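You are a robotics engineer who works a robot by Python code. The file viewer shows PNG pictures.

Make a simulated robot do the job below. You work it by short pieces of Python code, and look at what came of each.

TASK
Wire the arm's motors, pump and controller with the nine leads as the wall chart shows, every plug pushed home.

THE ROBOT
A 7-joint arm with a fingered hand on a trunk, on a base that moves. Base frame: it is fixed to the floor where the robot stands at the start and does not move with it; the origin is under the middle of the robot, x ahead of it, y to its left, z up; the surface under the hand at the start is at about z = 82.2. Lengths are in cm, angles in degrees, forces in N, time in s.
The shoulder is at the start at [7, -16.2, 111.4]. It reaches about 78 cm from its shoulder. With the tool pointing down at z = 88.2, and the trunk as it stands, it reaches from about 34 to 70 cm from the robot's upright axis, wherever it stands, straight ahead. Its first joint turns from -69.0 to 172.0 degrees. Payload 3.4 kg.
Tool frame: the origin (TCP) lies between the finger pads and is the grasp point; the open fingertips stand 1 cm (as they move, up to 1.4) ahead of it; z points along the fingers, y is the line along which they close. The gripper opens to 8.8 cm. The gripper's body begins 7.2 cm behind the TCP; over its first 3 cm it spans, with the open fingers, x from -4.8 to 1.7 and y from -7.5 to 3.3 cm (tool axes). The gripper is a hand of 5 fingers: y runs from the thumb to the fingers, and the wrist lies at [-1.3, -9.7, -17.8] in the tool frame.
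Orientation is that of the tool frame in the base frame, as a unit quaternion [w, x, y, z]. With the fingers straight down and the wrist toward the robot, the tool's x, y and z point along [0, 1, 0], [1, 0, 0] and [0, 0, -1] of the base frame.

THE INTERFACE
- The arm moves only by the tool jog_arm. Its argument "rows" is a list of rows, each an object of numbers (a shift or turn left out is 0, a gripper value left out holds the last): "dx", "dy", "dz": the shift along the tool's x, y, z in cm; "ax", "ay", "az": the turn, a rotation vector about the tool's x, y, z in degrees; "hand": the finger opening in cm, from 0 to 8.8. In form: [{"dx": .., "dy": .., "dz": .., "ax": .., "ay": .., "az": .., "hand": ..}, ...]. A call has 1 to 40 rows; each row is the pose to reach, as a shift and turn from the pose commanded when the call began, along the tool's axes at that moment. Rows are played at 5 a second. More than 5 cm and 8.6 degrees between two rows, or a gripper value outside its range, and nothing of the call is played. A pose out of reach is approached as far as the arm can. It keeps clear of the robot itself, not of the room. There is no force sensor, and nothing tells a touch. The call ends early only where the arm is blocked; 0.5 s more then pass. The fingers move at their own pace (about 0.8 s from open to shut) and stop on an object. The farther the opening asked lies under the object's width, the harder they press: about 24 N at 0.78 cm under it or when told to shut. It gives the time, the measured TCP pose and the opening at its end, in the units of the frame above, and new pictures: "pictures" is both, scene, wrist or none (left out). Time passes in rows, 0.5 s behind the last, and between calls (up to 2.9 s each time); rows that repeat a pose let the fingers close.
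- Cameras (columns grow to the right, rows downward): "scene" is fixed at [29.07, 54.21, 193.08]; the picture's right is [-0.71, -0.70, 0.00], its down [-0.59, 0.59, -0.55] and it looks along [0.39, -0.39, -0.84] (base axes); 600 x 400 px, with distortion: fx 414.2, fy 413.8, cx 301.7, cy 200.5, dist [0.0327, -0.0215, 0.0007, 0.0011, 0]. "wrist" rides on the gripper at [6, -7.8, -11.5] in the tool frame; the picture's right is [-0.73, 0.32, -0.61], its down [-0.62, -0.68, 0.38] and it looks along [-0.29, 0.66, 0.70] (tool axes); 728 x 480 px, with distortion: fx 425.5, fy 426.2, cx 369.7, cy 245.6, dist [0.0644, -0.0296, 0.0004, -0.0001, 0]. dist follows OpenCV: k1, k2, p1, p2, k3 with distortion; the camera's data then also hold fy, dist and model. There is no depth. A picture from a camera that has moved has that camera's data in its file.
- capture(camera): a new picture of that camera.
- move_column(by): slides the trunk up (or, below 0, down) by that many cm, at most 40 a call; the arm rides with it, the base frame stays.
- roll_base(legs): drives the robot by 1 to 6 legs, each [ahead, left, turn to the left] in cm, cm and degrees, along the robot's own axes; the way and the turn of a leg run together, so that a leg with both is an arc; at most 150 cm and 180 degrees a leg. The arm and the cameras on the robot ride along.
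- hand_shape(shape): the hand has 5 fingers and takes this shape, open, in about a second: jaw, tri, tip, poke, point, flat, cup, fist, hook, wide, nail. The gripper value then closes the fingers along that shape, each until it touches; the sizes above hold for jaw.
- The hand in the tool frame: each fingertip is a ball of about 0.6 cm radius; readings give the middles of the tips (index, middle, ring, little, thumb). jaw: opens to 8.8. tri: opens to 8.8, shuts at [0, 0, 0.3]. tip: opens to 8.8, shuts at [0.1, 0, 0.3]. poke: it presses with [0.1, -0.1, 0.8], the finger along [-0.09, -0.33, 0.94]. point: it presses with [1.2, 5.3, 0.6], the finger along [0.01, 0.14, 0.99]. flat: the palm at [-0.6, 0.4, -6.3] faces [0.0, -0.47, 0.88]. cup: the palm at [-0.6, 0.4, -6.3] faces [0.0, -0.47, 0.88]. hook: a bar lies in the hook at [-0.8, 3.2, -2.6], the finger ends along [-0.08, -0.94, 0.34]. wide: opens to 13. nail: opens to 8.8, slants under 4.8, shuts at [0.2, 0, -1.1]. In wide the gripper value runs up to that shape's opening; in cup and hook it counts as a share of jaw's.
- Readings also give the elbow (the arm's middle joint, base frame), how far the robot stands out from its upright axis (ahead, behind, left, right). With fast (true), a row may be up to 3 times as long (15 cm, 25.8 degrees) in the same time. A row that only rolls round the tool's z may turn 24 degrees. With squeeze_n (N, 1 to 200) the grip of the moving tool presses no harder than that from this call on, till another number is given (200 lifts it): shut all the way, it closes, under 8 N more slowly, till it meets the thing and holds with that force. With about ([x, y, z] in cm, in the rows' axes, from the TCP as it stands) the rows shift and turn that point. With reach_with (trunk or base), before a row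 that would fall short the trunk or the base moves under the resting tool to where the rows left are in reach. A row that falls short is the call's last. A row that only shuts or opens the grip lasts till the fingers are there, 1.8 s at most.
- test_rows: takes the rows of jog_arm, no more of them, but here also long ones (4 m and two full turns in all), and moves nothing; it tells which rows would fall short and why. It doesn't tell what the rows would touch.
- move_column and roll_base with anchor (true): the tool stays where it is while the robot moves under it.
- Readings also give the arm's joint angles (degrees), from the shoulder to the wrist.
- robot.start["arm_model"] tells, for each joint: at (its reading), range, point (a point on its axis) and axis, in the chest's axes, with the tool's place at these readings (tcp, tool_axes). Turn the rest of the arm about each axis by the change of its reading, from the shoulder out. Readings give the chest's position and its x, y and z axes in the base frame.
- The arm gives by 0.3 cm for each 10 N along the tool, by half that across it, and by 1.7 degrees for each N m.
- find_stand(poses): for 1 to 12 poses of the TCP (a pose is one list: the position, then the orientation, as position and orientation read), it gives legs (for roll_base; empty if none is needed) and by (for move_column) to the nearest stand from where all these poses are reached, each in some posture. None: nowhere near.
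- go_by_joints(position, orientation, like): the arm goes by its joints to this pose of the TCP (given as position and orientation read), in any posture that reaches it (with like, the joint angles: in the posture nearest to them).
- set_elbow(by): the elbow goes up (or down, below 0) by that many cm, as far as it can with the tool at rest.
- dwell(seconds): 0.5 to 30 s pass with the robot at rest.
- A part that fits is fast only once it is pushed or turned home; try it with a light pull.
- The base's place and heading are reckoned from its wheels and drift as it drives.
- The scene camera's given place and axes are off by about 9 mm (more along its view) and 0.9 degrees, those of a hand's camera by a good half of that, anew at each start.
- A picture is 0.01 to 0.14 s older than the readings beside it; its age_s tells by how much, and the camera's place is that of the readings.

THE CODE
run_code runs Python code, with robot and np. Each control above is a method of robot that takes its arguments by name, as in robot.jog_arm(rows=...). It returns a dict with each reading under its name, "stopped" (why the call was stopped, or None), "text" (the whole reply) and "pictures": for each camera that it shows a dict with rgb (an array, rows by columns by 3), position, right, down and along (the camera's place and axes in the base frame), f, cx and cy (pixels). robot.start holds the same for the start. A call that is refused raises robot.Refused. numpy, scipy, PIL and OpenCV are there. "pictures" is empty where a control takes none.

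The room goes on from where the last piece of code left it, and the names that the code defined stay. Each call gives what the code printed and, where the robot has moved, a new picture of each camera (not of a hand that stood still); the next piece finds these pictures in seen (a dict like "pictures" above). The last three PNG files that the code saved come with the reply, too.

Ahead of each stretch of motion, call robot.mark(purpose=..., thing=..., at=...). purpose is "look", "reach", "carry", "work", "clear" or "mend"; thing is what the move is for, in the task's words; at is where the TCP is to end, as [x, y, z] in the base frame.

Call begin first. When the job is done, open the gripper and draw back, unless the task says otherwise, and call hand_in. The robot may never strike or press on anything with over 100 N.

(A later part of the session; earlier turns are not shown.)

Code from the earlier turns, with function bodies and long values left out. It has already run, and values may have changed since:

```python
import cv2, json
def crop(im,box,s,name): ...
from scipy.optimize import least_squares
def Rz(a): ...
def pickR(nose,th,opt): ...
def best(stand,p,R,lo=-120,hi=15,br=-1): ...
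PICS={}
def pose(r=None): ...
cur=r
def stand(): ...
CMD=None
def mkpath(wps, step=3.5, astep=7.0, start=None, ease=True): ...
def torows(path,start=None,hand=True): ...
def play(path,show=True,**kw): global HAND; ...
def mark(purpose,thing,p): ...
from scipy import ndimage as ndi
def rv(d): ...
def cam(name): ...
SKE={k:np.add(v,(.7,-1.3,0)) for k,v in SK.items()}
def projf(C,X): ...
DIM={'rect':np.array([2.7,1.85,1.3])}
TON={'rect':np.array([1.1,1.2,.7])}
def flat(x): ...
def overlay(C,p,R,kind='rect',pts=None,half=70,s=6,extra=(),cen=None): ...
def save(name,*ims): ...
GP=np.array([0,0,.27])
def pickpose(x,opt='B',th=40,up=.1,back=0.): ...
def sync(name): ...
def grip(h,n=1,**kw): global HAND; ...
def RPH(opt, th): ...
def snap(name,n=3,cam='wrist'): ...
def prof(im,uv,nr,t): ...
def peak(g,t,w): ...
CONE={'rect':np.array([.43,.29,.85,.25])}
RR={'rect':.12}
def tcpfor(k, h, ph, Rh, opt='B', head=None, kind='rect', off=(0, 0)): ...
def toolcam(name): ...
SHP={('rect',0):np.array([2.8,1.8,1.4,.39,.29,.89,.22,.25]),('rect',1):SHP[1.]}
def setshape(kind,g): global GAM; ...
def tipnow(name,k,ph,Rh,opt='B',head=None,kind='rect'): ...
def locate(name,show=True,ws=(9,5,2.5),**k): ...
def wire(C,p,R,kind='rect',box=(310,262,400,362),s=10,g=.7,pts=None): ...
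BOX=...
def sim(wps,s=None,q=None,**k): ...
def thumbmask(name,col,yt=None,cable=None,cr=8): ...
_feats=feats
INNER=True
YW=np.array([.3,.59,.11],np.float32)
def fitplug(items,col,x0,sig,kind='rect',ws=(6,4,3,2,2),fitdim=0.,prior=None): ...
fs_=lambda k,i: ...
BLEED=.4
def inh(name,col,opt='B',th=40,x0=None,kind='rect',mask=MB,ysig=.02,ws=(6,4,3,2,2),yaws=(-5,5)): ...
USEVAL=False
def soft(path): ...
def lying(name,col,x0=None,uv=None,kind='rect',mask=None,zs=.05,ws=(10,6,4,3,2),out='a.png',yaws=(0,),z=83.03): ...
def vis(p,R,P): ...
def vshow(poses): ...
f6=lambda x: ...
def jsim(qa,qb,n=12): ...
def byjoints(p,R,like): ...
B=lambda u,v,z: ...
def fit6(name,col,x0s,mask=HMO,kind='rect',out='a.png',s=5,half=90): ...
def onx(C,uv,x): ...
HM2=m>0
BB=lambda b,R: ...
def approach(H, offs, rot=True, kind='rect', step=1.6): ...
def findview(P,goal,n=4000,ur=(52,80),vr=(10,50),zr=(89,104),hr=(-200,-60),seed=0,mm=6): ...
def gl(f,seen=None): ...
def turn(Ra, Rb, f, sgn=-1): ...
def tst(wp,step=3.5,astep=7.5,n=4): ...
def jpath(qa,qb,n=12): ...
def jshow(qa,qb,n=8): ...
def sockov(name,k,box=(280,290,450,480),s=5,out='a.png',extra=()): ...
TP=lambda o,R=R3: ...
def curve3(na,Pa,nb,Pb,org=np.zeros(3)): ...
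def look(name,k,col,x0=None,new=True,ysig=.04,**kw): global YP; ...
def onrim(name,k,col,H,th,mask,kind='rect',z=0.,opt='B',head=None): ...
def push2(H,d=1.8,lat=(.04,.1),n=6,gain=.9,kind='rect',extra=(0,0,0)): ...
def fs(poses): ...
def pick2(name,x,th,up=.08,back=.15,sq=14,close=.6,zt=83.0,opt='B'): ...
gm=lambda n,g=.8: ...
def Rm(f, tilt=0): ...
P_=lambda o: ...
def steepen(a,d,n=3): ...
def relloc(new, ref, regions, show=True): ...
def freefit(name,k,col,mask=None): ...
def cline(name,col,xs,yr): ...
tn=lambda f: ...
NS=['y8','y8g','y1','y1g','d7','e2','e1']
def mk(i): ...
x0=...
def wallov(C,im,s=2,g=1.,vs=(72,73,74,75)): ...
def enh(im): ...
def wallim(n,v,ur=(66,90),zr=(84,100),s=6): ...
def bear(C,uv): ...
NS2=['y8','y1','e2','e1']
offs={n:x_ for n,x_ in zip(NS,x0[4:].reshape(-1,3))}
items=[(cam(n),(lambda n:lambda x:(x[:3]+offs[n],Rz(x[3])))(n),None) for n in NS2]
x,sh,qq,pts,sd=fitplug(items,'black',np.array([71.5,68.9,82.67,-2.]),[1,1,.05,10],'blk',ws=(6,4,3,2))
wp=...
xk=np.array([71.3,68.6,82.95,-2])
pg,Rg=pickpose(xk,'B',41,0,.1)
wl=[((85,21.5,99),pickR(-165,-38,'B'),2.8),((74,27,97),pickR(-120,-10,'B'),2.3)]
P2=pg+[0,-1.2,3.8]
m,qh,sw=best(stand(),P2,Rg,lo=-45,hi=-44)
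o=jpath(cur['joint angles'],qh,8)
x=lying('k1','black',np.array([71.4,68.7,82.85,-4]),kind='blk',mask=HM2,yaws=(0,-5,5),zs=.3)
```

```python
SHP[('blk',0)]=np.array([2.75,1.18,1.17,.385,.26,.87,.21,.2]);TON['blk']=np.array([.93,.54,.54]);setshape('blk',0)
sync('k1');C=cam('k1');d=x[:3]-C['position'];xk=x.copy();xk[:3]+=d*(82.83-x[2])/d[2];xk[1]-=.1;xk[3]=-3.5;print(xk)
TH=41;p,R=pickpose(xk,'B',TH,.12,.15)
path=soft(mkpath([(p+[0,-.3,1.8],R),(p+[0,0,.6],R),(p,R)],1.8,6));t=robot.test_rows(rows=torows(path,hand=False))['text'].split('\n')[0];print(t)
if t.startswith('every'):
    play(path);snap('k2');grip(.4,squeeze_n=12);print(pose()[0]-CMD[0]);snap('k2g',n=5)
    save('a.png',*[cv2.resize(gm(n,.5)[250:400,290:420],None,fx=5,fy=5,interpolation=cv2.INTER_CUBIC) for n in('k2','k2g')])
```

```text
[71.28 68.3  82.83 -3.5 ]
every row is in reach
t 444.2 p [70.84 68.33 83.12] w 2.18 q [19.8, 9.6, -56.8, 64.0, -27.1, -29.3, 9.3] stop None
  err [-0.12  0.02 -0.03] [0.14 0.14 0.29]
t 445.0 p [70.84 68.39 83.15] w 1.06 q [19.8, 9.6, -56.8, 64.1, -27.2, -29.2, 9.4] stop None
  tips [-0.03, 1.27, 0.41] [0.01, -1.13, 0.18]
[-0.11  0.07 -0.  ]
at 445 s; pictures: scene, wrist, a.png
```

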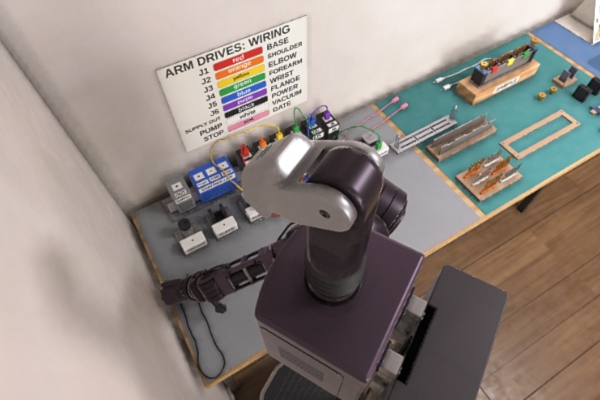

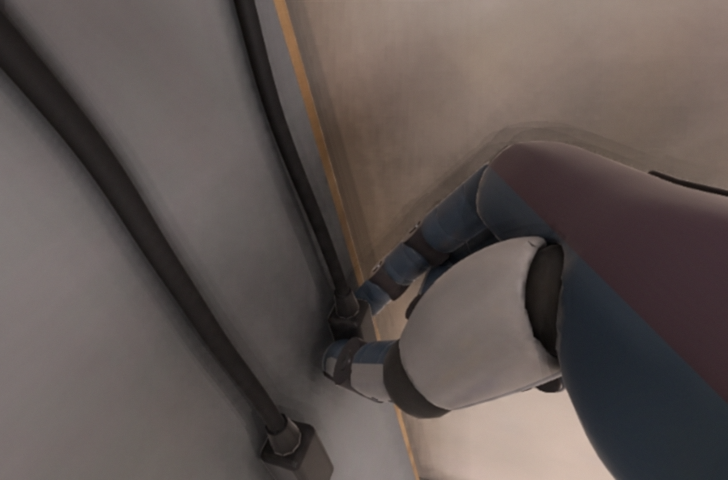

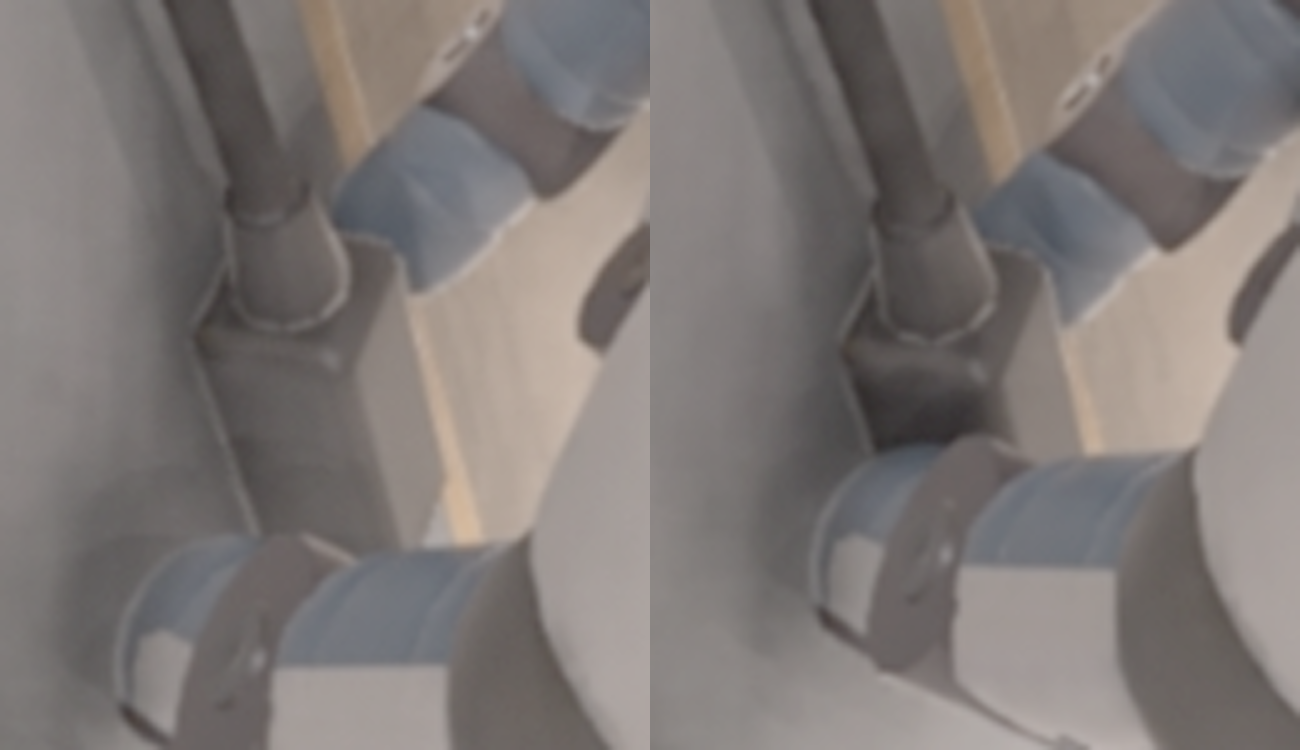

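```python
def thumby(name):
    # upper edge of the thumb, from its blue tint
    im=PICS[name]['rgb'].astype(float);F=(im[...,2]-im[...,0])[325:360,372:384].mean(1);return 325+int(ndi.gaussian_filter1d(F,1,order=1).argmax())
snap('k2h',n=5);yt=thumby('k2h');print(yt,[ (thumby(n),thumbmask(n,c)[1]) for n,c in(('y4','yellow'),('d7g','red'),('f4','green'))])
YP=.7*(PICS['k2h']['tips'][0][1]+PICS['k2h']['tips'][4][1])/2
mk=thumbmask('k2h','black',yt)[0];H=inh('k2h','black','B',TH,np.array([.2,0,-.1,0,0,0]),'blk',mk,.06,ws=(7,5,3,2));save('b.png',wire(toolcam('k2h'),H[1],H[2],'blk',pts=H[3],g=.5))
for k in('OUT','POWER'):
  for hd in(0,15,25,35,45):
    row=[]
    for off in((-4,0,3),(0,0,0),(0,0,-2.4)):
        a,b=tcpfor(k,.6,H[1],RPH('B',TH),head=hd,kind='blk');m,q,sw=best(stand(),a+Rz(hd)@np.array(off,float),b,lo=-75,hi=20);row.append((round(float(m)),float(sw)))
    print(k,hd,row,q.round())
```

```text
341 [(345, np.int64(345)), (347, np.int64(347)), (345, np.int64(345))]
k2h inhand [ 0.51  0.12 -0.21  1.42  0.01 -1.65] (87, 0.262) starts [(-1.6, 88, 0.281), (-1.7, 87, 0.262), (-1.4, 88, 0.284)]
Traceback (most recent call last):
  File "code325", line 11, in <module>
    a,b=tcpfor(k,.6,H[1],RPH('B',TH),head=hd,kind='blk');m,q,sw=best(stand(),a+Rz(hd)@np.array(off,float),b,lo=-75,hi=20);row.append((round(float(m)),float(sw)))
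                                                                                                                                                      ~~~~~^^^^
TypeError: float() argument must be a string or a real number, not 'NoneType'
at 445 s; pictures: b.png
```

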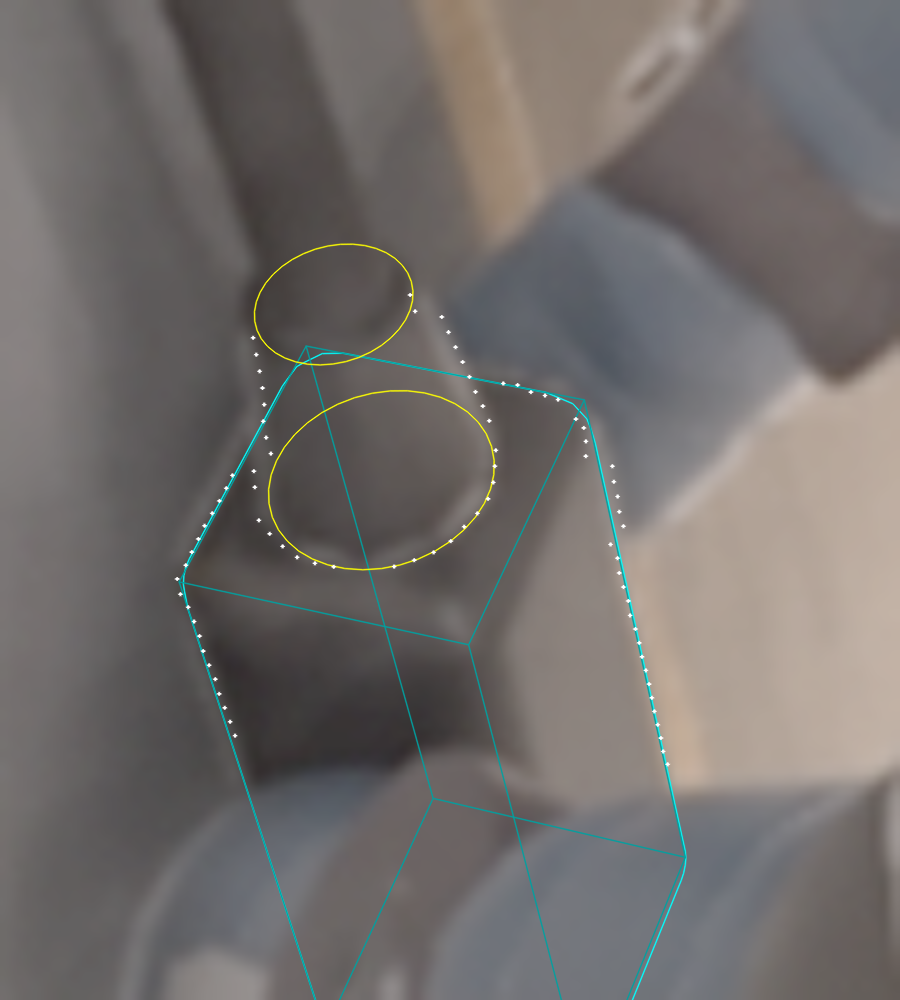

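```python
s0=stand()
for cz in(137.7,133,129):
 s=(s0[0],s0[1],s0[2],cz)
 for k in('OUT','POWER'):
  for hd in(15,25,35,45,55):
    row=[]
    for off in((-4,0,3),(0,0,0),(0,0,-2.4)):
        a,b=tcpfor(k,.6,H[1],RPH('B',TH),head=hd,kind='blk');m,q,sw=best(s,a+Rz(hd)@np.array(off,float),b,lo=-75,hi=20);row.append((round(float(m)),None if sw is None else int(sw)))
    print(cz,k,hd,row,None if q is None else q.round())
```

```text
137.7 OUT 15 [(15, 5), (-99, None), (-99, None)] None
137.7 OUT 25 [(21, 0), (24, -10), (-99, None)] None
137.7 OUT 35 [(27, -10), (31, -25), (26, -15)] [ 36.   4. -14.  35. -51. -41. 146.]
137.7 OUT 45 [(34, -20), (38, -35), (33, -30)] [ 34.  12. -25.  42. -36. -35. 139.]
137.7 OUT 55 [(41, -30), (44, -45), (40, -40)] [ 33.  17. -31.  44. -25. -27. 131.]
137.7 POWER 15 [(19, 5), (24, 0), (20, 15)] [ 38.  -3.  16.  33. -78. -47. 152.]
137.7 POWER 25 [(25, 0), (29, -10), (29, -10)] [ 30.   6.  -5.  46. -52. -46. 142.]
137.7 POWER 35 [(31, -10), (36, -20), (35, -25)] [ 27.  14. -15.  52. -38. -42. 137.]
137.7 POWER 45 [(38, -20), (42, -30), (42, -35)] [ 25.  20. -20.  55. -28. -34. 130.]
137.7 POWER 55 [(45, -30), (51, -45), (48, -45)] [ 26.  25. -26.  54. -16. -25. 122.]
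133 OUT 15 [(5, -5), (18, 5), (19, 0)] [ 44.  -4.  -4.  29. -62. -60. 153.]
133 OUT 25 [(15, 0), (22, -5), (25, -10)] [ 36.   2. -12.  46. -49. -56. 141.]
133 OUT 35 [(23, 0), (28, -10), (29, -20)] [ 32.   8. -18.  55. -37. -52. 133.]
133 OUT 45 [(28, -5), (34, -20), (36, -25)] [ 30.  13. -19.  59. -28. -44. 123.]
133 OUT 55 [(34, -15), (40, -30), (44, -40)] [ 31.  22. -30.  61. -14. -37. 120.]
133 POWER 15 [(13, 5), (21, 5), (22, 0)] [ 32.   1.   1.  53. -56. -59. 138.]
133 POWER 25 [(21, 5), (25, 0), (28, -5)] [ 27.   5.  -0.  62. -46. -53. 127.]
133 POWER 35 [(26, 0), (31, -10), (33, -15)] [ 23.  11.  -5.  66. -33. -48. 119.]
133 POWER 45 [(30, -5), (36, -15), (40, -25)] [ 22.  18. -10.  69. -20. -41. 112.]
133 POWER 55 [(36, -70), (43, -25), (47, -35)] [ 22.  24. -14.  68.  -6. -34. 103.]
129 OUT 15 [(5, 5), (15, 10), (16, 5)] [ 40.  -6.   0.  47. -60. -65. 139.]
129 OUT 25 [(10, 0), (19, 5), (21, 0)] [ 34.  -2.  -3.  58. -51. -59. 128.]
129 OUT 35 [(19, 5), (24, -5), (26, -10)] [ 30.   5.  -9.  65. -37. -55. 120.]
129 OUT 45 [(23, 0), (29, -10), (32, -15)] [ 28.  10.  -9.  69. -25. -49. 109.]
129 OUT 55 [(27, 0), (34, -15), (38, -25)] [ 27.  17. -14.  70. -11. -43. 101.]
129 POWER 15 [(8, 5), (18, 10), (19, 10)] [ 31.  -4.  10.  64. -58. -60. 125.]
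129 POWER 25 [(15, 5), (22, 5), (24, 0)] [ 26.   2.   4.  71. -44. -57. 117.]
129 POWER 35 [(21, 5), (26, 0), (29, -5)] [ 23.   6.   4.  76. -32. -51. 106.]
129 POWER 45 [(25, 5), (31, -5), (34, -15)] [ 21.  13.  -0.  77. -17. -47.  98.]
129 POWER 55 [(31, -75), (35, -75), (39, -20)] [ 20.  18.  -0.  77.  -1. -42.  84.]
at 445 s; pictures: none, as the robot has not moved
```

```python
HD=45;ps,Rs=tcpfor('OUT',.6,H[1],RPH('B',TH),head=HD,kind='blk');hv=ps+Rz(HD)@np.array([-5,0,3.]);print(ps,hv)
p,R=CMD
wp=[(p+[0,-.6,3],R),((73,64,91.5),turn(R,Rs,.15)),((79,58,97),turn(R,Rs,.5)),((86,53,99.5),turn(R,Rs,.85)),(hv,Rs)]
tst(wp+[(ps,Rs),(ps-[0,0,2.4],Rs)],4,8,3)
```

```text
[96.38 55.15 94.85] [92.84 51.61 97.85]
sim: 24 rows worst 0.0 0.0 min margin 26.7 max step 14.0 end [ 33.  11. -24.  42. -37. -35. 138.] -29
clear: {'lwall': (0.9, 'idx', 0), 'drives': (0.1, 'lit', 23)}
every row is in reach
  best margins [41, 41, 42, 42, 42, 40, 38, 36, 33, 33, 34, 38]
   [ 21.  15. -60.  75. -21. -36.   8.] -42
   [ 18.  23. -56.  89. -22. -42.  22.] -45
   [ 14.  27. -49.  96. -26. -43.  41.] -45
   [ 10.  27. -41.  99. -30. -45.  61.] -42
   [  7.  26. -32. 100. -31. -48.  80.] -38
   [  7.  23. -25.  99. -29. -52.  96.] -34
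   [ 12.  20. -20.  90. -25. -54. 110.] -31
   [ 25.  16. -20.  67. -25. -46. 123.] -28
at 445 s; pictures: scene, wrist
```

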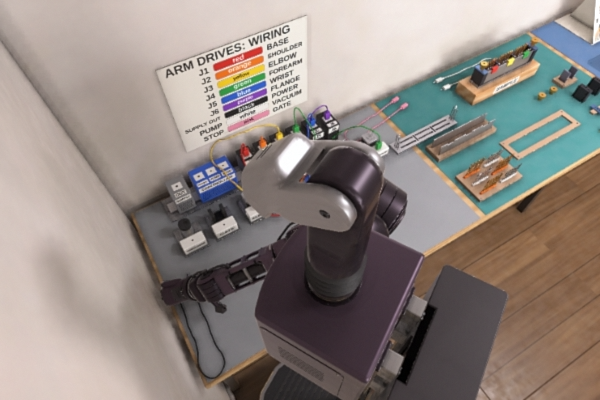

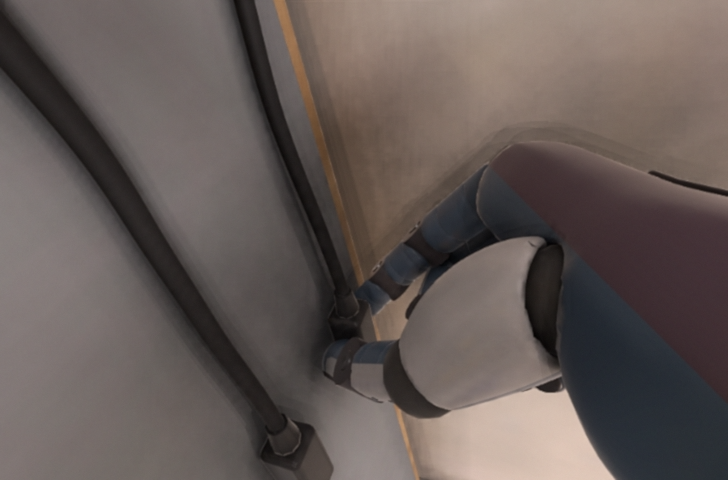

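```python
hv=ps+Rz(HD)@np.array([-4.2,0.3,2.8]);wp[-1]=(hv,Rs);wp[-2]=((86.5,54,99.3),turn(R,Rs,.85))
mark('carry','black lead plug to SUPPLY OUT',ps);play(soft(mkpath(wp,4,8)));snap('k3',n=4);locate('k3');print(cur['joint angles'],PICS['k3']['tips'][[0,4]]);crop(gm('k3',.55),(290,240,420,400),7,'b.png')
sockov('k3','OUT',box=(200,300,400,480),s=5,out='c.png')
```

```text
t 450.3 p [93.36 52.27 97.56] w 0.54 q [19.6, 11.9, -10.2, 74.5, -26.6, -47.2, 112.9] stop None
  err [ 0.17 -0.12 -0.09] [-0.05  0.23  0.18]
  k3 47 med 0.16 [ 0.08 -0.02  0.18  0.01 -0.04  0.04] +- [0.02 0.01 0.03]
[19.6, 11.9, -10.2, 74.5, -26.6, -47.2, 112.9] [[ 0.16  1.02  0.39]
 [-0.18 -1.03  0.32]]
at 451 s; pictures: scene, wrist, b.png, c.png
```

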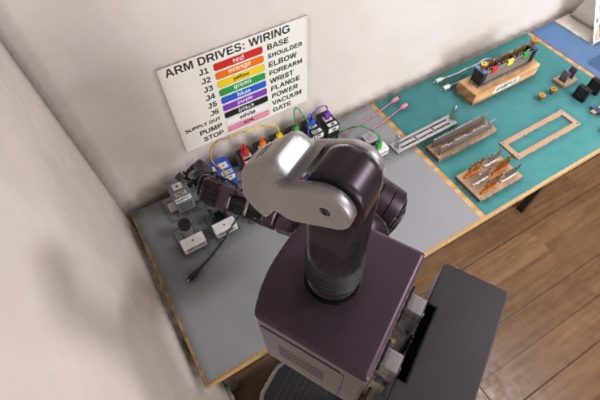

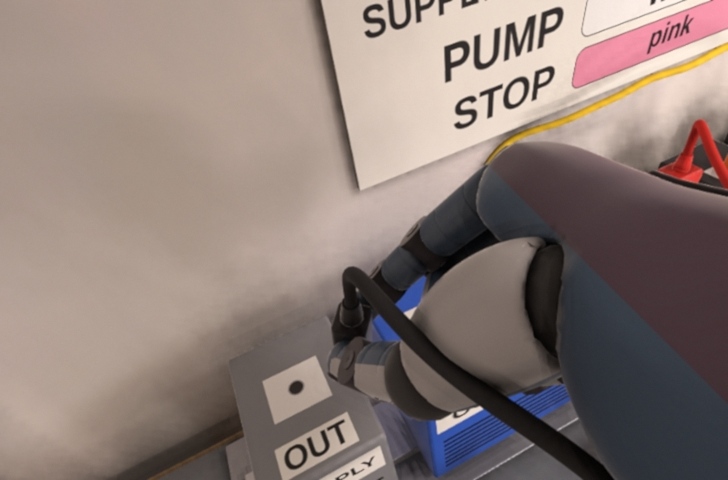

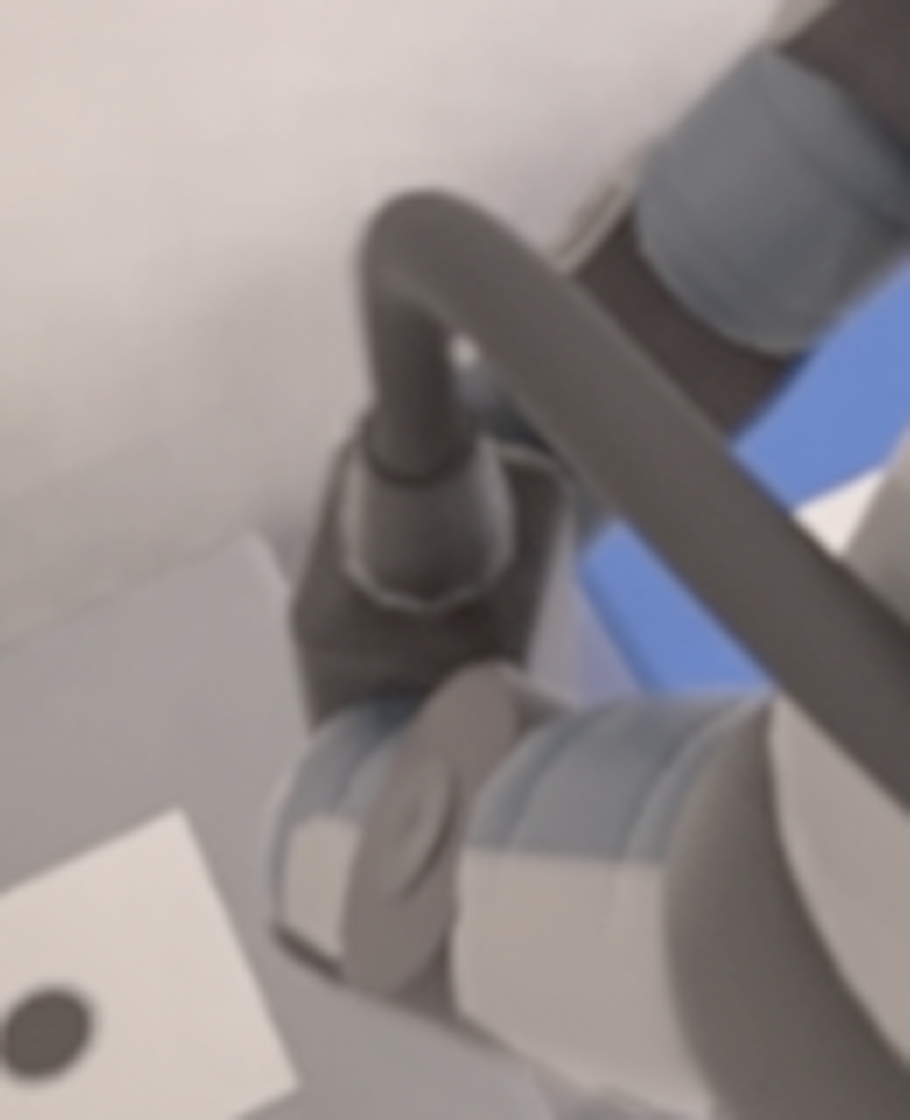

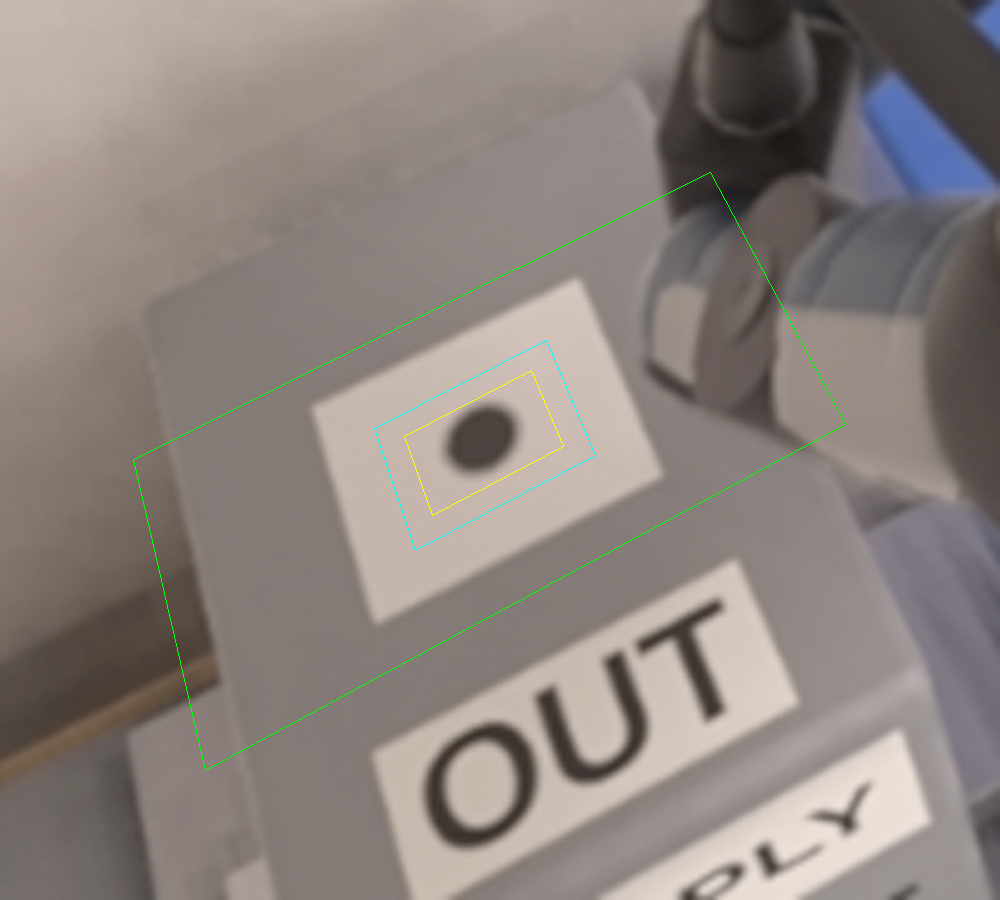

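```python
def lookr(name,k,col,x0,kind,head,cable=None,cr=11,new=True,g=.5,**kw):
    if new: snap(name,n=4);locate(name)
    return look(name,k,col,x0,new=False,th=TH,kind=kind,head=head,yt=thumby(name),cable=cable,cr=cr,g=g,**kw)
CB=[(357,276),(378,296),(410,333),(470,385)]
for pit in(8,14):
    H=lookr('k3','OUT','black',np.array([.5,0,-.05,0,pit,4]),'blk',HD,CB,11,new=False)
```

```text
k3 inhand [ 0.27 -0.02 -0.16  3.6  13.78  9.14] (93, 0.368) starts [(8.1, 91, 0.393), (-0.8, 92, 0.47), (9.1, 93, 0.368)]
  tip-socket [-2.45 -2.71  3.79] tilt [  3.24 -16.05  -3.44]
  yt 355 tcp-cmd [ 0.22 -0.13  0.05] fingers [-2.33 -3.53  6.31] [-3.98 -2.28  6.11] chest [0.001, -0.0013]
k3 inhand [ 0.27 -0.02 -0.17  3.48 13.74  9.11] (93, 0.345) starts [(8.3, 91, 0.374), (7.3, 94, 0.404), (9.1, 93, 0.345)]
  tip-socket [-2.45 -2.71  3.79] tilt [  3.23 -16.    -3.32]
  yt 355 tcp-cmd [ 0.22 -0.13  0.05] fingers [-2.33 -3.53  6.31] [-3.98 -2.28  6.11] chest [0.001, -0.0013]
at 451 s; pictures: a.png
```

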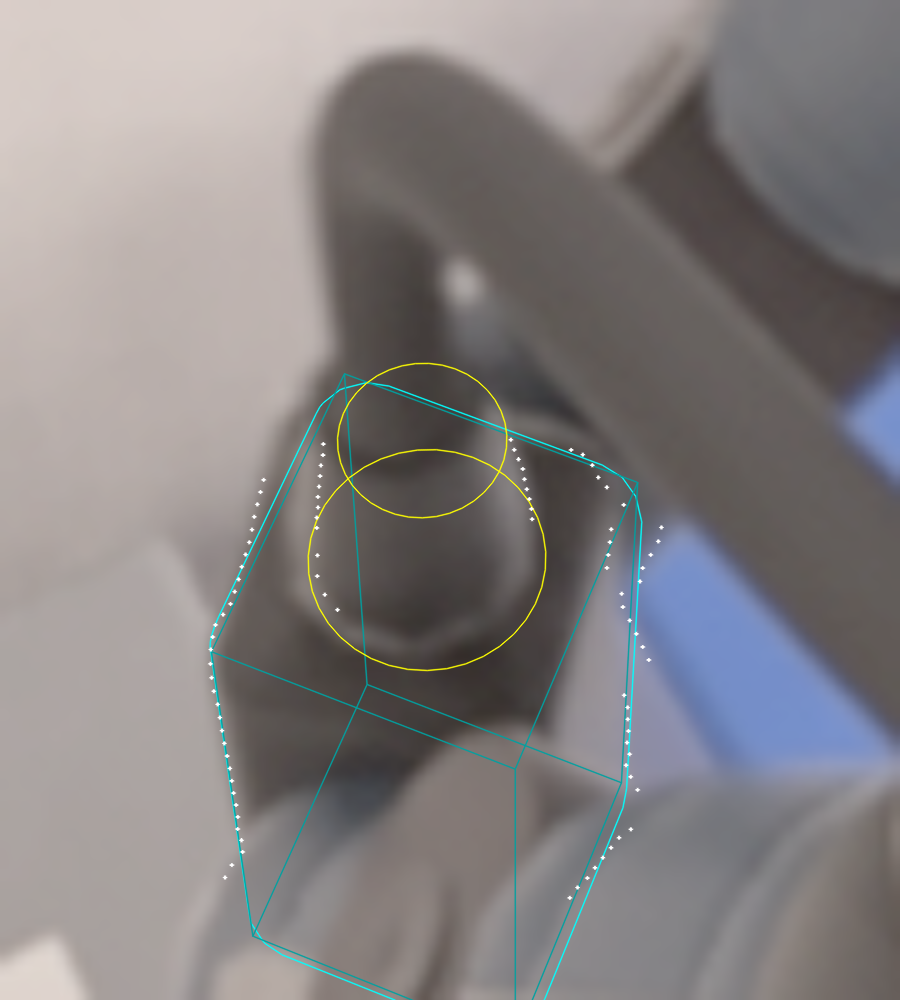

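```python
snap('k4',n=14);locate('k4')
def big(name,box=(320,285,385,355),s=14,g=.55,lo=0):
    im=PICS[name]['rgb'][box[1]:box[3],box[0]:box[2]].astype(np.float32);o=cv2.resize((((im-lo).clip(0)/(200.-lo))**g*255).clip(0,255),None,fx=s,fy=s,interpolation=cv2.INTER_LANCZOS4).clip(0,255).astype(np.uint8)
    for a in range(box[0],box[2],5): cv2.line(o,(int((a-box[0]+.5)*s),0),(int((a-box[0]+.5)*s),8),(255,0,0),1);cv2.putText(o,str(a),(int((a-box[0])*s)-5,20),0,.35,(255,0,0),1)
    for a in range(box[1],box[3],5): cv2.line(o,(0,int((a-box[1]+.5)*s)),(8,int((a-box[1]+.5)*s)),(255,0,0),1);cv2.putText(o,str(a),(10,int((a-box[1]+.5)*s)+4),0,.35,(255,0,0),1)
    return o
save('b.png',big('k4',g=.7,lo=5)); print(INNER,USEVAL,BLEED)
```

```text
k4 47 med 0.15 [ 0.07 -0.02  0.18  0.   -0.04  0.04] +- [0.02 0.01 0.03]
True False 0.4
at 452 s; pictures: b.png
```

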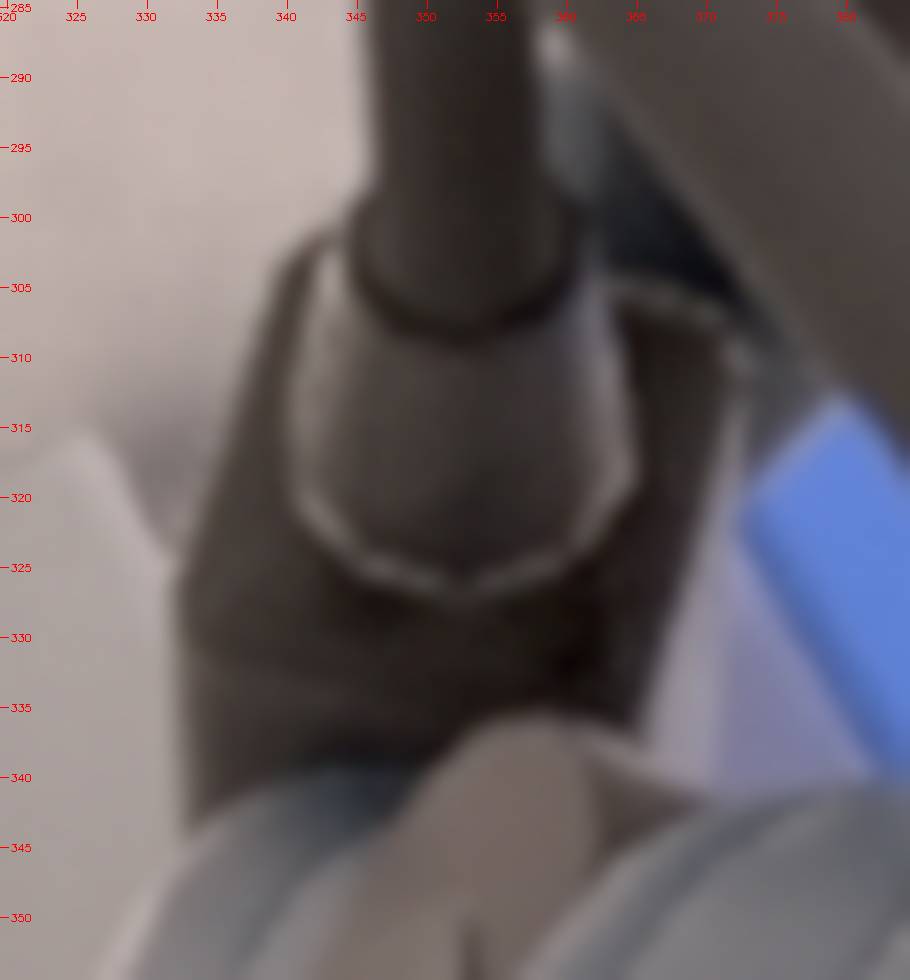

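```python
save('a.png',big('k2h',box=(320,275,385,345),s=11,g=.5,lo=5),big('k1',box=(240,235,305,305),s=11,g=.5,lo=5))
save('b.png',big('k1',box=(155,330,225,400),s=10,g=.5,lo=5),big('k2h',box=(250,400,320,470),s=10,g=.5,lo=5))
```

```text
at 452 s; pictures: a.png, b.png
```

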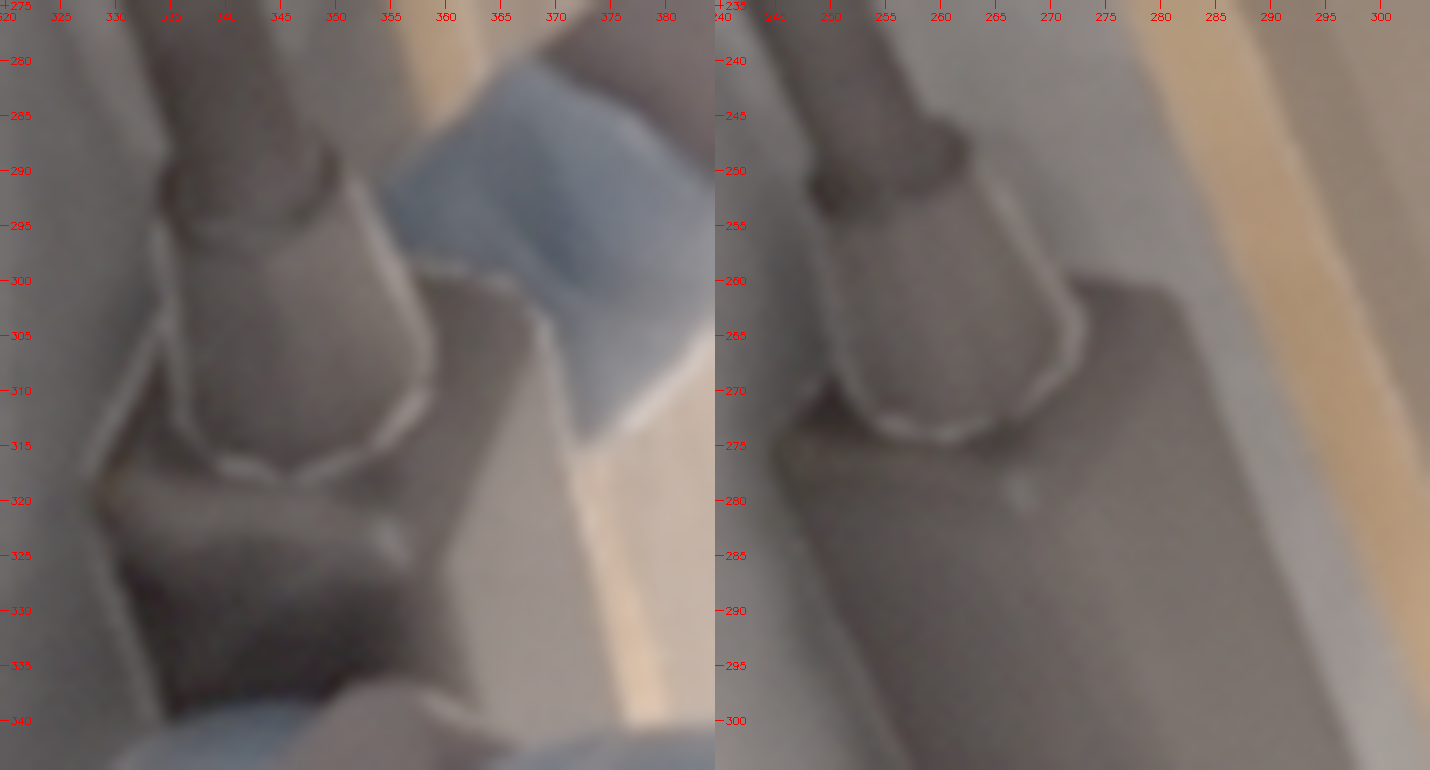

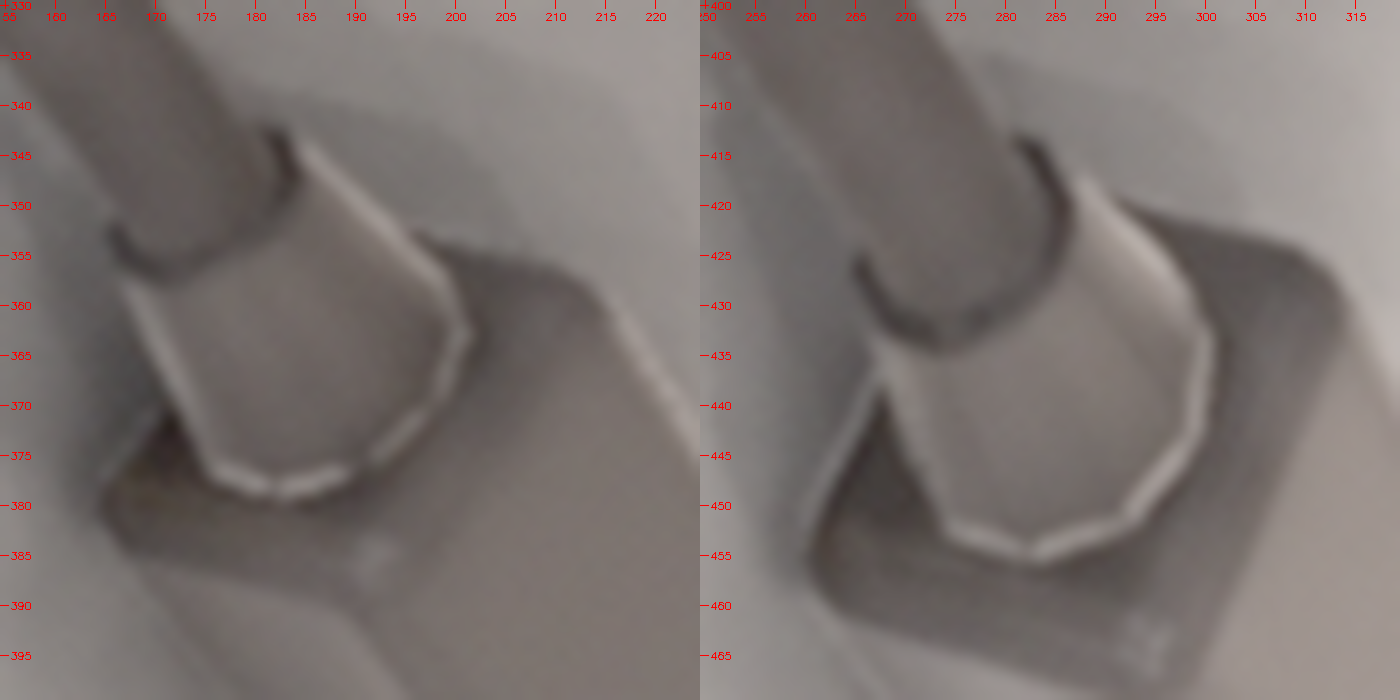

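```python
RING={'blk':np.array([.0,.36,.87,.235])}   # base offset, base radius, top offset, top radius
def ringobs(C,p,R,kind,rg,w,mask=None,sg=(1,-1),spans=(1.25,1.35)):
    Y=np.log(C['rgb'].astype(np.float32)@YW+12)[...,None].repeat(3,2)*100;cl=R.T@(C['position']-p);ph=np.arctan2(cl[2],cl[1]);out=[];t=np.arange(-w-4,w+4.01,.25)
    for j in(0,1):
        a=ph+np.linspace(-1,1,22 if j==0 else 18)*spans[j];fn=lambda rg,a=a,j=j:np.stack([-DIM[kind][0]/2-rg[2*j]+0*a,rg[2*j+1]*np.cos(a),rg[2*j+1]*np.sin(a)],1)
        uv=projf(C,fn(rg)@R.T+p);tg=np.gradient(uv,axis=0);n=np.stack([tg[:,1],-tg[:,0]],1);n/=np.linalg.norm(n,axis=1)[:,None]
        g=-sg[j]*ndi.gaussian_filter1d(prof(Y,uv,n,t)[...,0],3.5,axis=1,order=2)*16;off,b=peak(g,t,w);ok=(np.abs(off)<w-.2)&(b>1.5);e=uv+n*off[:,None]
        if mask is not None: q=e.round().astype(int);ok&=~mask[q[:,1].clip(0,479),q[:,0].clip(0,727)]
        out.append((fn,ok,n[ok],e[ok]))
    return out
setshape('blk',0);cal=[]
for n,x00 in(('k1',[71.4,68.5,82.8,-4]),('k1',[71.1,64.1,82.8,-4]),('y8',[71.2,64.1,82.7,-4]),('y8g',[71.3,64.1,82.8,-4]),('y1g',[71.3,64.2,82.8,-4])):
    x,sh,qq,pts,sd=fitplug([(cam(n),flat,HM2)],'black',np.array(x00,float),[1,1,.3,10],'blk',ws=(12,8,5,3,2));print(n,x,qq);cal.append((cam(n),)+flat(x))
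rg=RING['blk'].copy()
for w in(3,2,1.5):
    D=[(C,p_,R_,ringobs(C,p_,R_,'blk',rg,w)) for C,p_,R_ in cal]
    rs=lambda z:np.concatenate([((projf(C,fn(z)[ok]@R_.T+p_)-e)*n_).sum(1) for C,p_,R_,ob in D for fn,ok,n_,e in ob if ok.any()])
    so=least_squares(rs,rg,loss='soft_l1',f_scale=.4);rg=so.x
print(rg,len(so.fun),np.median(abs(so.fun)))
for C,p_,R_,ob in D: print([(int(ok.sum()),round(float(((projf(C,fn(rg)[ok]@R_.T+p_)-e)*n_).sum(1).mean()),2)) for fn,ok,n_,e in ob])
RING['blk']=rg
```

```text
k1 [71.38 68.46 82.76 -4.36] (156, 0.235)
k1 [71.03 64.05 82.76 -4.32] (144, 0.323)
y8 [71.03 64.15 82.78 -4.05] (154, 0.196)
y8g [71.12 64.18 82.84 -4.51] (151, 0.172)
y1g [74.22 67.02 81.68 -5.43] (110, 0.324)
[0.04 0.37 0.93 0.24] 162 0.20085785931687006
[(22, 0.1), (17, 0.14)]
[(22, 0.04), (18, 0.24)]
[(22, -0.02), (14, -0.19)]
[(22, -0.11), (16, -0.34)]
[(3, -0.15), (6, 0.27)]
at 452 s; pictures: none, as the robot has not moved
```

```python
def silobs(C,p,R,kind,w,mask,minb=6):
    ty,fn,nr=_feats(C,p,R,DIM[kind],CONE[kind],RR[kind])[0];P=fn(DIM[kind],CONE[kind],RR[kind]);uv=projf(C,P@R.T+p);t=np.arange(-w-4,w+4.01,.25);rgb=C['rgb'].astype(np.float32)
    pr=prof(rgb,uv,nr,t);Y=pr@YW;gf=lambda a:ndi.gaussian_filter1d(a,2.5,axis=1,order=1)*4;g=np.sqrt(gf(Y)**2+.12*(gf(pr-Y[...,None])**2).sum(2));off,b=peak(g,t,w);e=uv+nr*off[:,None]
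    s=prof(rgb,e,nr,np.array([-2.,2.]))@YW;e=e+nr*(BLEED*np.clip((s[:,1]-s[:,0])/150,-1,1))[:,None];ok=(np.abs(off)<w-.2)&(b>minb)
    for dd in(0,1.5): q=(e+dd*nr).round().astype(int);ok&=~mask[q[:,1].clip(0,479),q[:,0].clip(0,727)]
    return P[ok],nr[ok],e[ok],(s[:,1]-s[:,0])[ok]
def fitk(C,f,x0,kind,mask,prior,ws=(4,3,2,1.5),minc=25,sg=(1,-1)):
    x=np.array(x0,float);rg=RING[kind]
    for w in ws:
        p,R=f(x);ob=ringobs(C,p,R,kind,rg,w,mask,sg);P,n,e,c=silobs(C,p,R,kind,w,mask);k=c>minc;P,n,e=P[k],n[k],e[k]
        A=np.concatenate([P]+[fn(rg)[ok] for fn,ok,_,_ in ob]);N=np.concatenate([n]+[o[2] for o in ob]);E=np.concatenate([e]+[o[3] for o in ob]);W=np.r_[np.full(len(P),.7),np.ones(len(A)-len(P))];fs=max(.5,w/3)
        def res(z):
            p,R=f(z);r=((projf(C,A@R.T+p)-E)*N).sum(1);res.raw=r;return np.r_[np.sign(r)*fs*np.sqrt(np.log1p((r/fs)**2))*W,prior(z)]
        so=least_squares(res,x,x_scale=[.1]*3+[2]*(len(x)-3));x=so.x
    res(x);return x,(len(P),len(A)-len(P),round(float(np.median(abs(res.raw))),2)),E,np.sqrt(np.diag(np.linalg.inv(so.jac.T@so.jac)))*.5
def lookk(name,k,x0,kind,head,yt,cable=None,cr=11,new=True,g=.55,starts=((0,0),(4,0),(-4,0),(0,4),(0,-4)),sg=(1,-1),minc=25):
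    if new: snap(name,n=6);locate(name)
    setshape(kind,0);mask=thumbmask(name,'black',yt,cable,cr)[0];Rq=RPH('B',TH);f=lambda x:(GP+Rq@x[:3],Rq@rv(x[3:6]));T=PICS[name]['tips'];mp=(T[0]+T[4])/2;C=toolcam(name);c=[]
    pin=lambda x:f(x)[1].T@(mp-f(x)[0])
    pr=lambda x:[pin(x)[1]/.08*.5,x[3]/6,x[5]/10,x[4]/30]
    for a,b in starts:
        x=np.array(x0,float);p,R=f(x);rear=p-R[:,0]*DIM[kind][0]/2;x[4]+=a;x[5]+=b;x[:3]=Rq.T@(rear+(Rq@rv(x[3:]))[:,0]*DIM[kind][0]/2-GP);c.append(fitk(C,f,x,kind,mask,pr,sg=sg,minc=minc))
    x,qq,E,sd=max(c,key=lambda a:(a[1][0]*.7+a[1][1])/(.3+a[1][2]));ph,Rh=f(x);print(name,'inhand',x,qq,'sd',sd,'pinch',pin(x));print('  starts',[(a[0][4].round(1),a[0][5].round(1),a[1]) for a in c])
    t=tipnow(name,k,ph,Rh,'B',head,kind);p,R=PICS[name]['fit'];print('  tcp-cmd',p-CMD[0],'pinch-socket',p+R@mp-SKE[k]);save('a.png',wire(C,ph,Rh,kind,pts=E,g=g,box=(315,270,395,360),s=11));return (x,ph,Rh)+t
H=lookk('k4','OUT',np.array([.35,0,-.12,2,11,5]),'blk',HD,341,CB,10,new=False)
```

```text
k4 inhand [ 0.66  0.06 -0.34 -6.19 13.3   2.97] (36, 40, 0.14) sd [0.08 0.05 0.04 1.02 0.33 0.64] pinch [-0.64 -0.05  0.13]
  starts [(np.float64(13.3), np.float64(3.0), (35, 40, 0.15)), (np.float64(13.3), np.float64(3.0), (36, 40, 0.14)), (np.float64(13.3), np.float64(3.0), (36, 40, 0.15)), (np.float64(13.3), np.float64(3.0), (35, 40, 0.15)), (np.float64(13.3), np.float64(3.0), (35, 40, 0.15))]
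  tip-socket [-2.48 -2.43  3.38] tilt [  7.27 -11.33   6.35]
  tcp-cmd [ 0.21 -0.13  0.06] pinch-socket [-3.16 -2.9   6.21]
at 452 s; pictures: a.png
```

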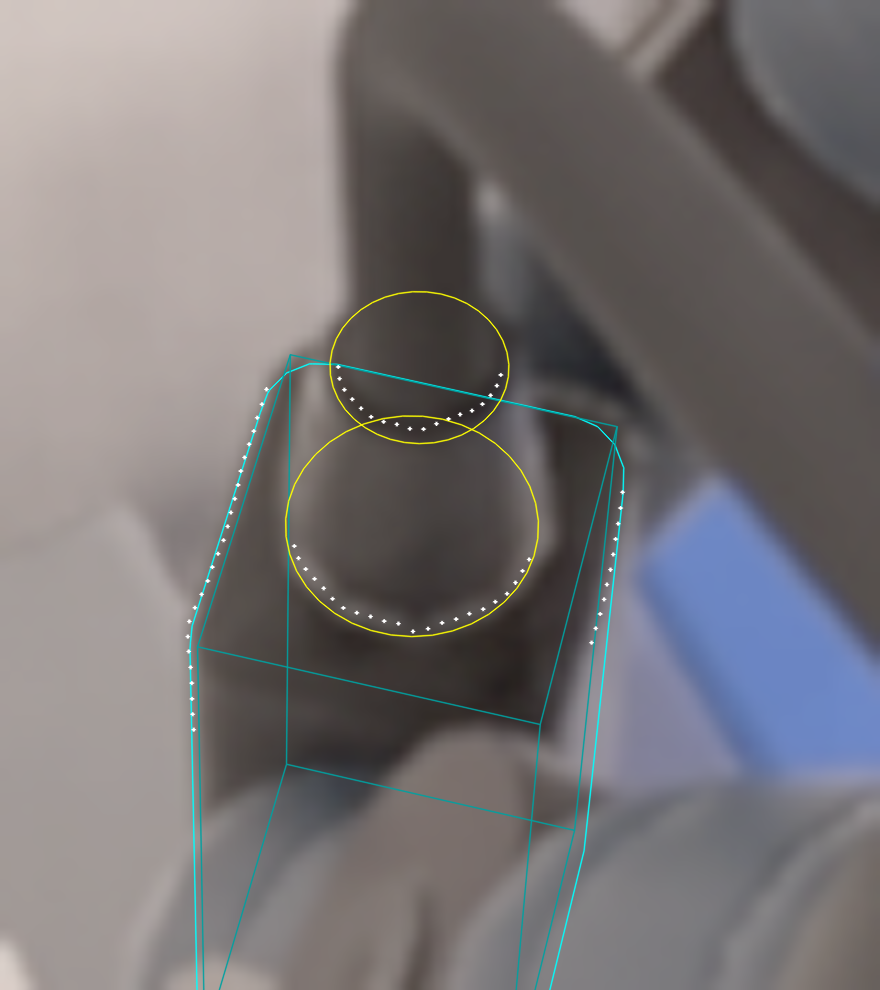

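```python
import inspect
big('k4',(280,230,460,420))
```

```text
at 452 s; pictures: none, as the robot has not moved
```

```python
save('a.png',big('k4',(300,260,420,380),s=8));save('b.png',PICS['k4']['rgb'])
print(H, RING)
```

```text
(array([ 0.66,  0.06, -0.34, -6.19, 13.3 ,  2.97]), array([-0.27,  0.06,  0.96]), array([[-0.58,  0.11, -0.81],
       [ 0.04,  0.99,  0.11],
       [ 0.81,  0.03, -0.58]]), array([-2.48, -2.43,  3.38]), array([  7.27, -11.33,   6.35])) {'blk': array([0.04, 0.37, 0.93, 0.24])}
at 452 s; pictures: a.png, b.png
```

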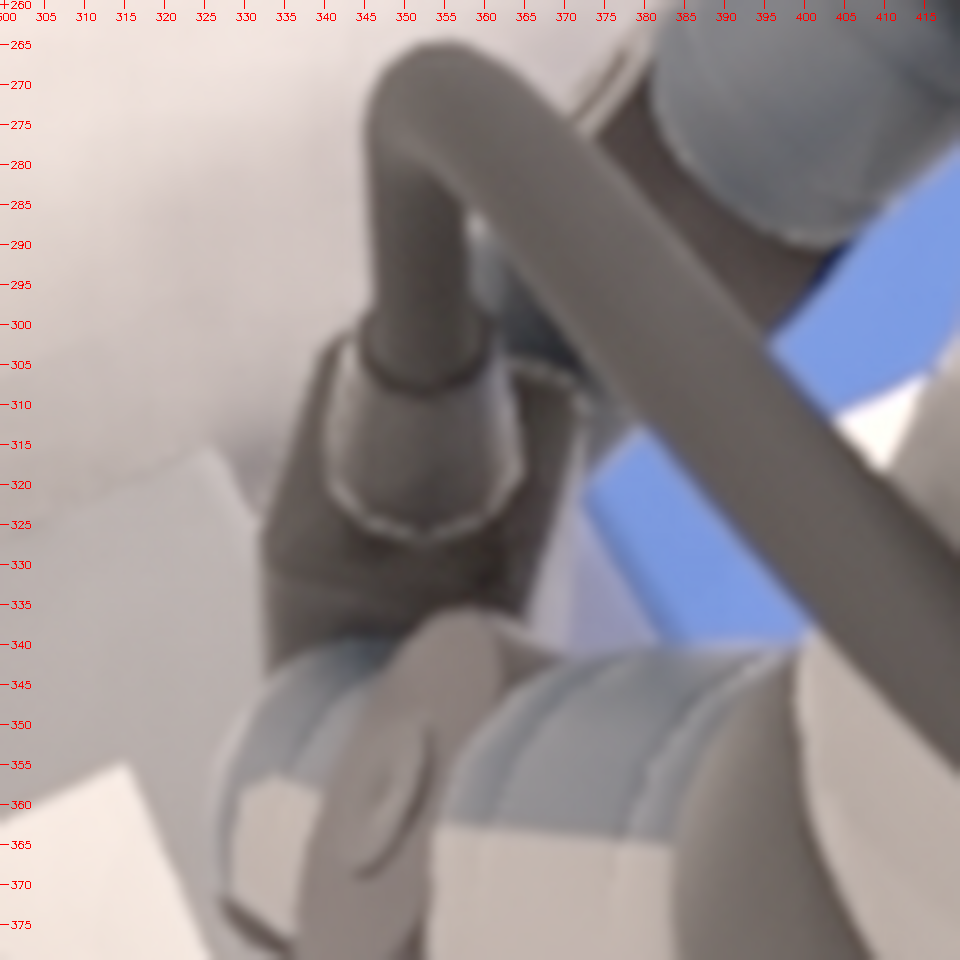

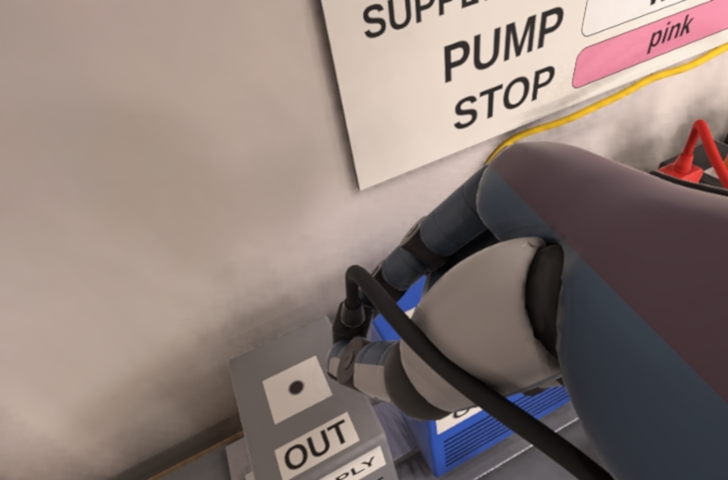

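```python
C=toolcam('k4');setshape('blk',0)
save('a.png',wire(C,H[1],H[2],'blk',g=.55,box=(315,280,395,360),s=12))
x=H[0].copy();Rq=RPH('B',TH)
print(GP, PICS['k4']['tips'], SKE['OUT'], DIM['blk'],CONE['blk'],RR['blk'])
```

```text
[0.   0.   0.27] [[ 0.16  1.02  0.39]
 [-0.7  -0.22 -4.75]
 [-2.06 -0.4  -5.39]
 [-3.05 -0.53 -5.74]
 [-0.18 -1.03  0.32]] [96.75 55.35 91.25] [2.75 1.18 1.17] [0.39 0.26 0.87 0.21] 0.2
at 452 s; pictures: a.png
```

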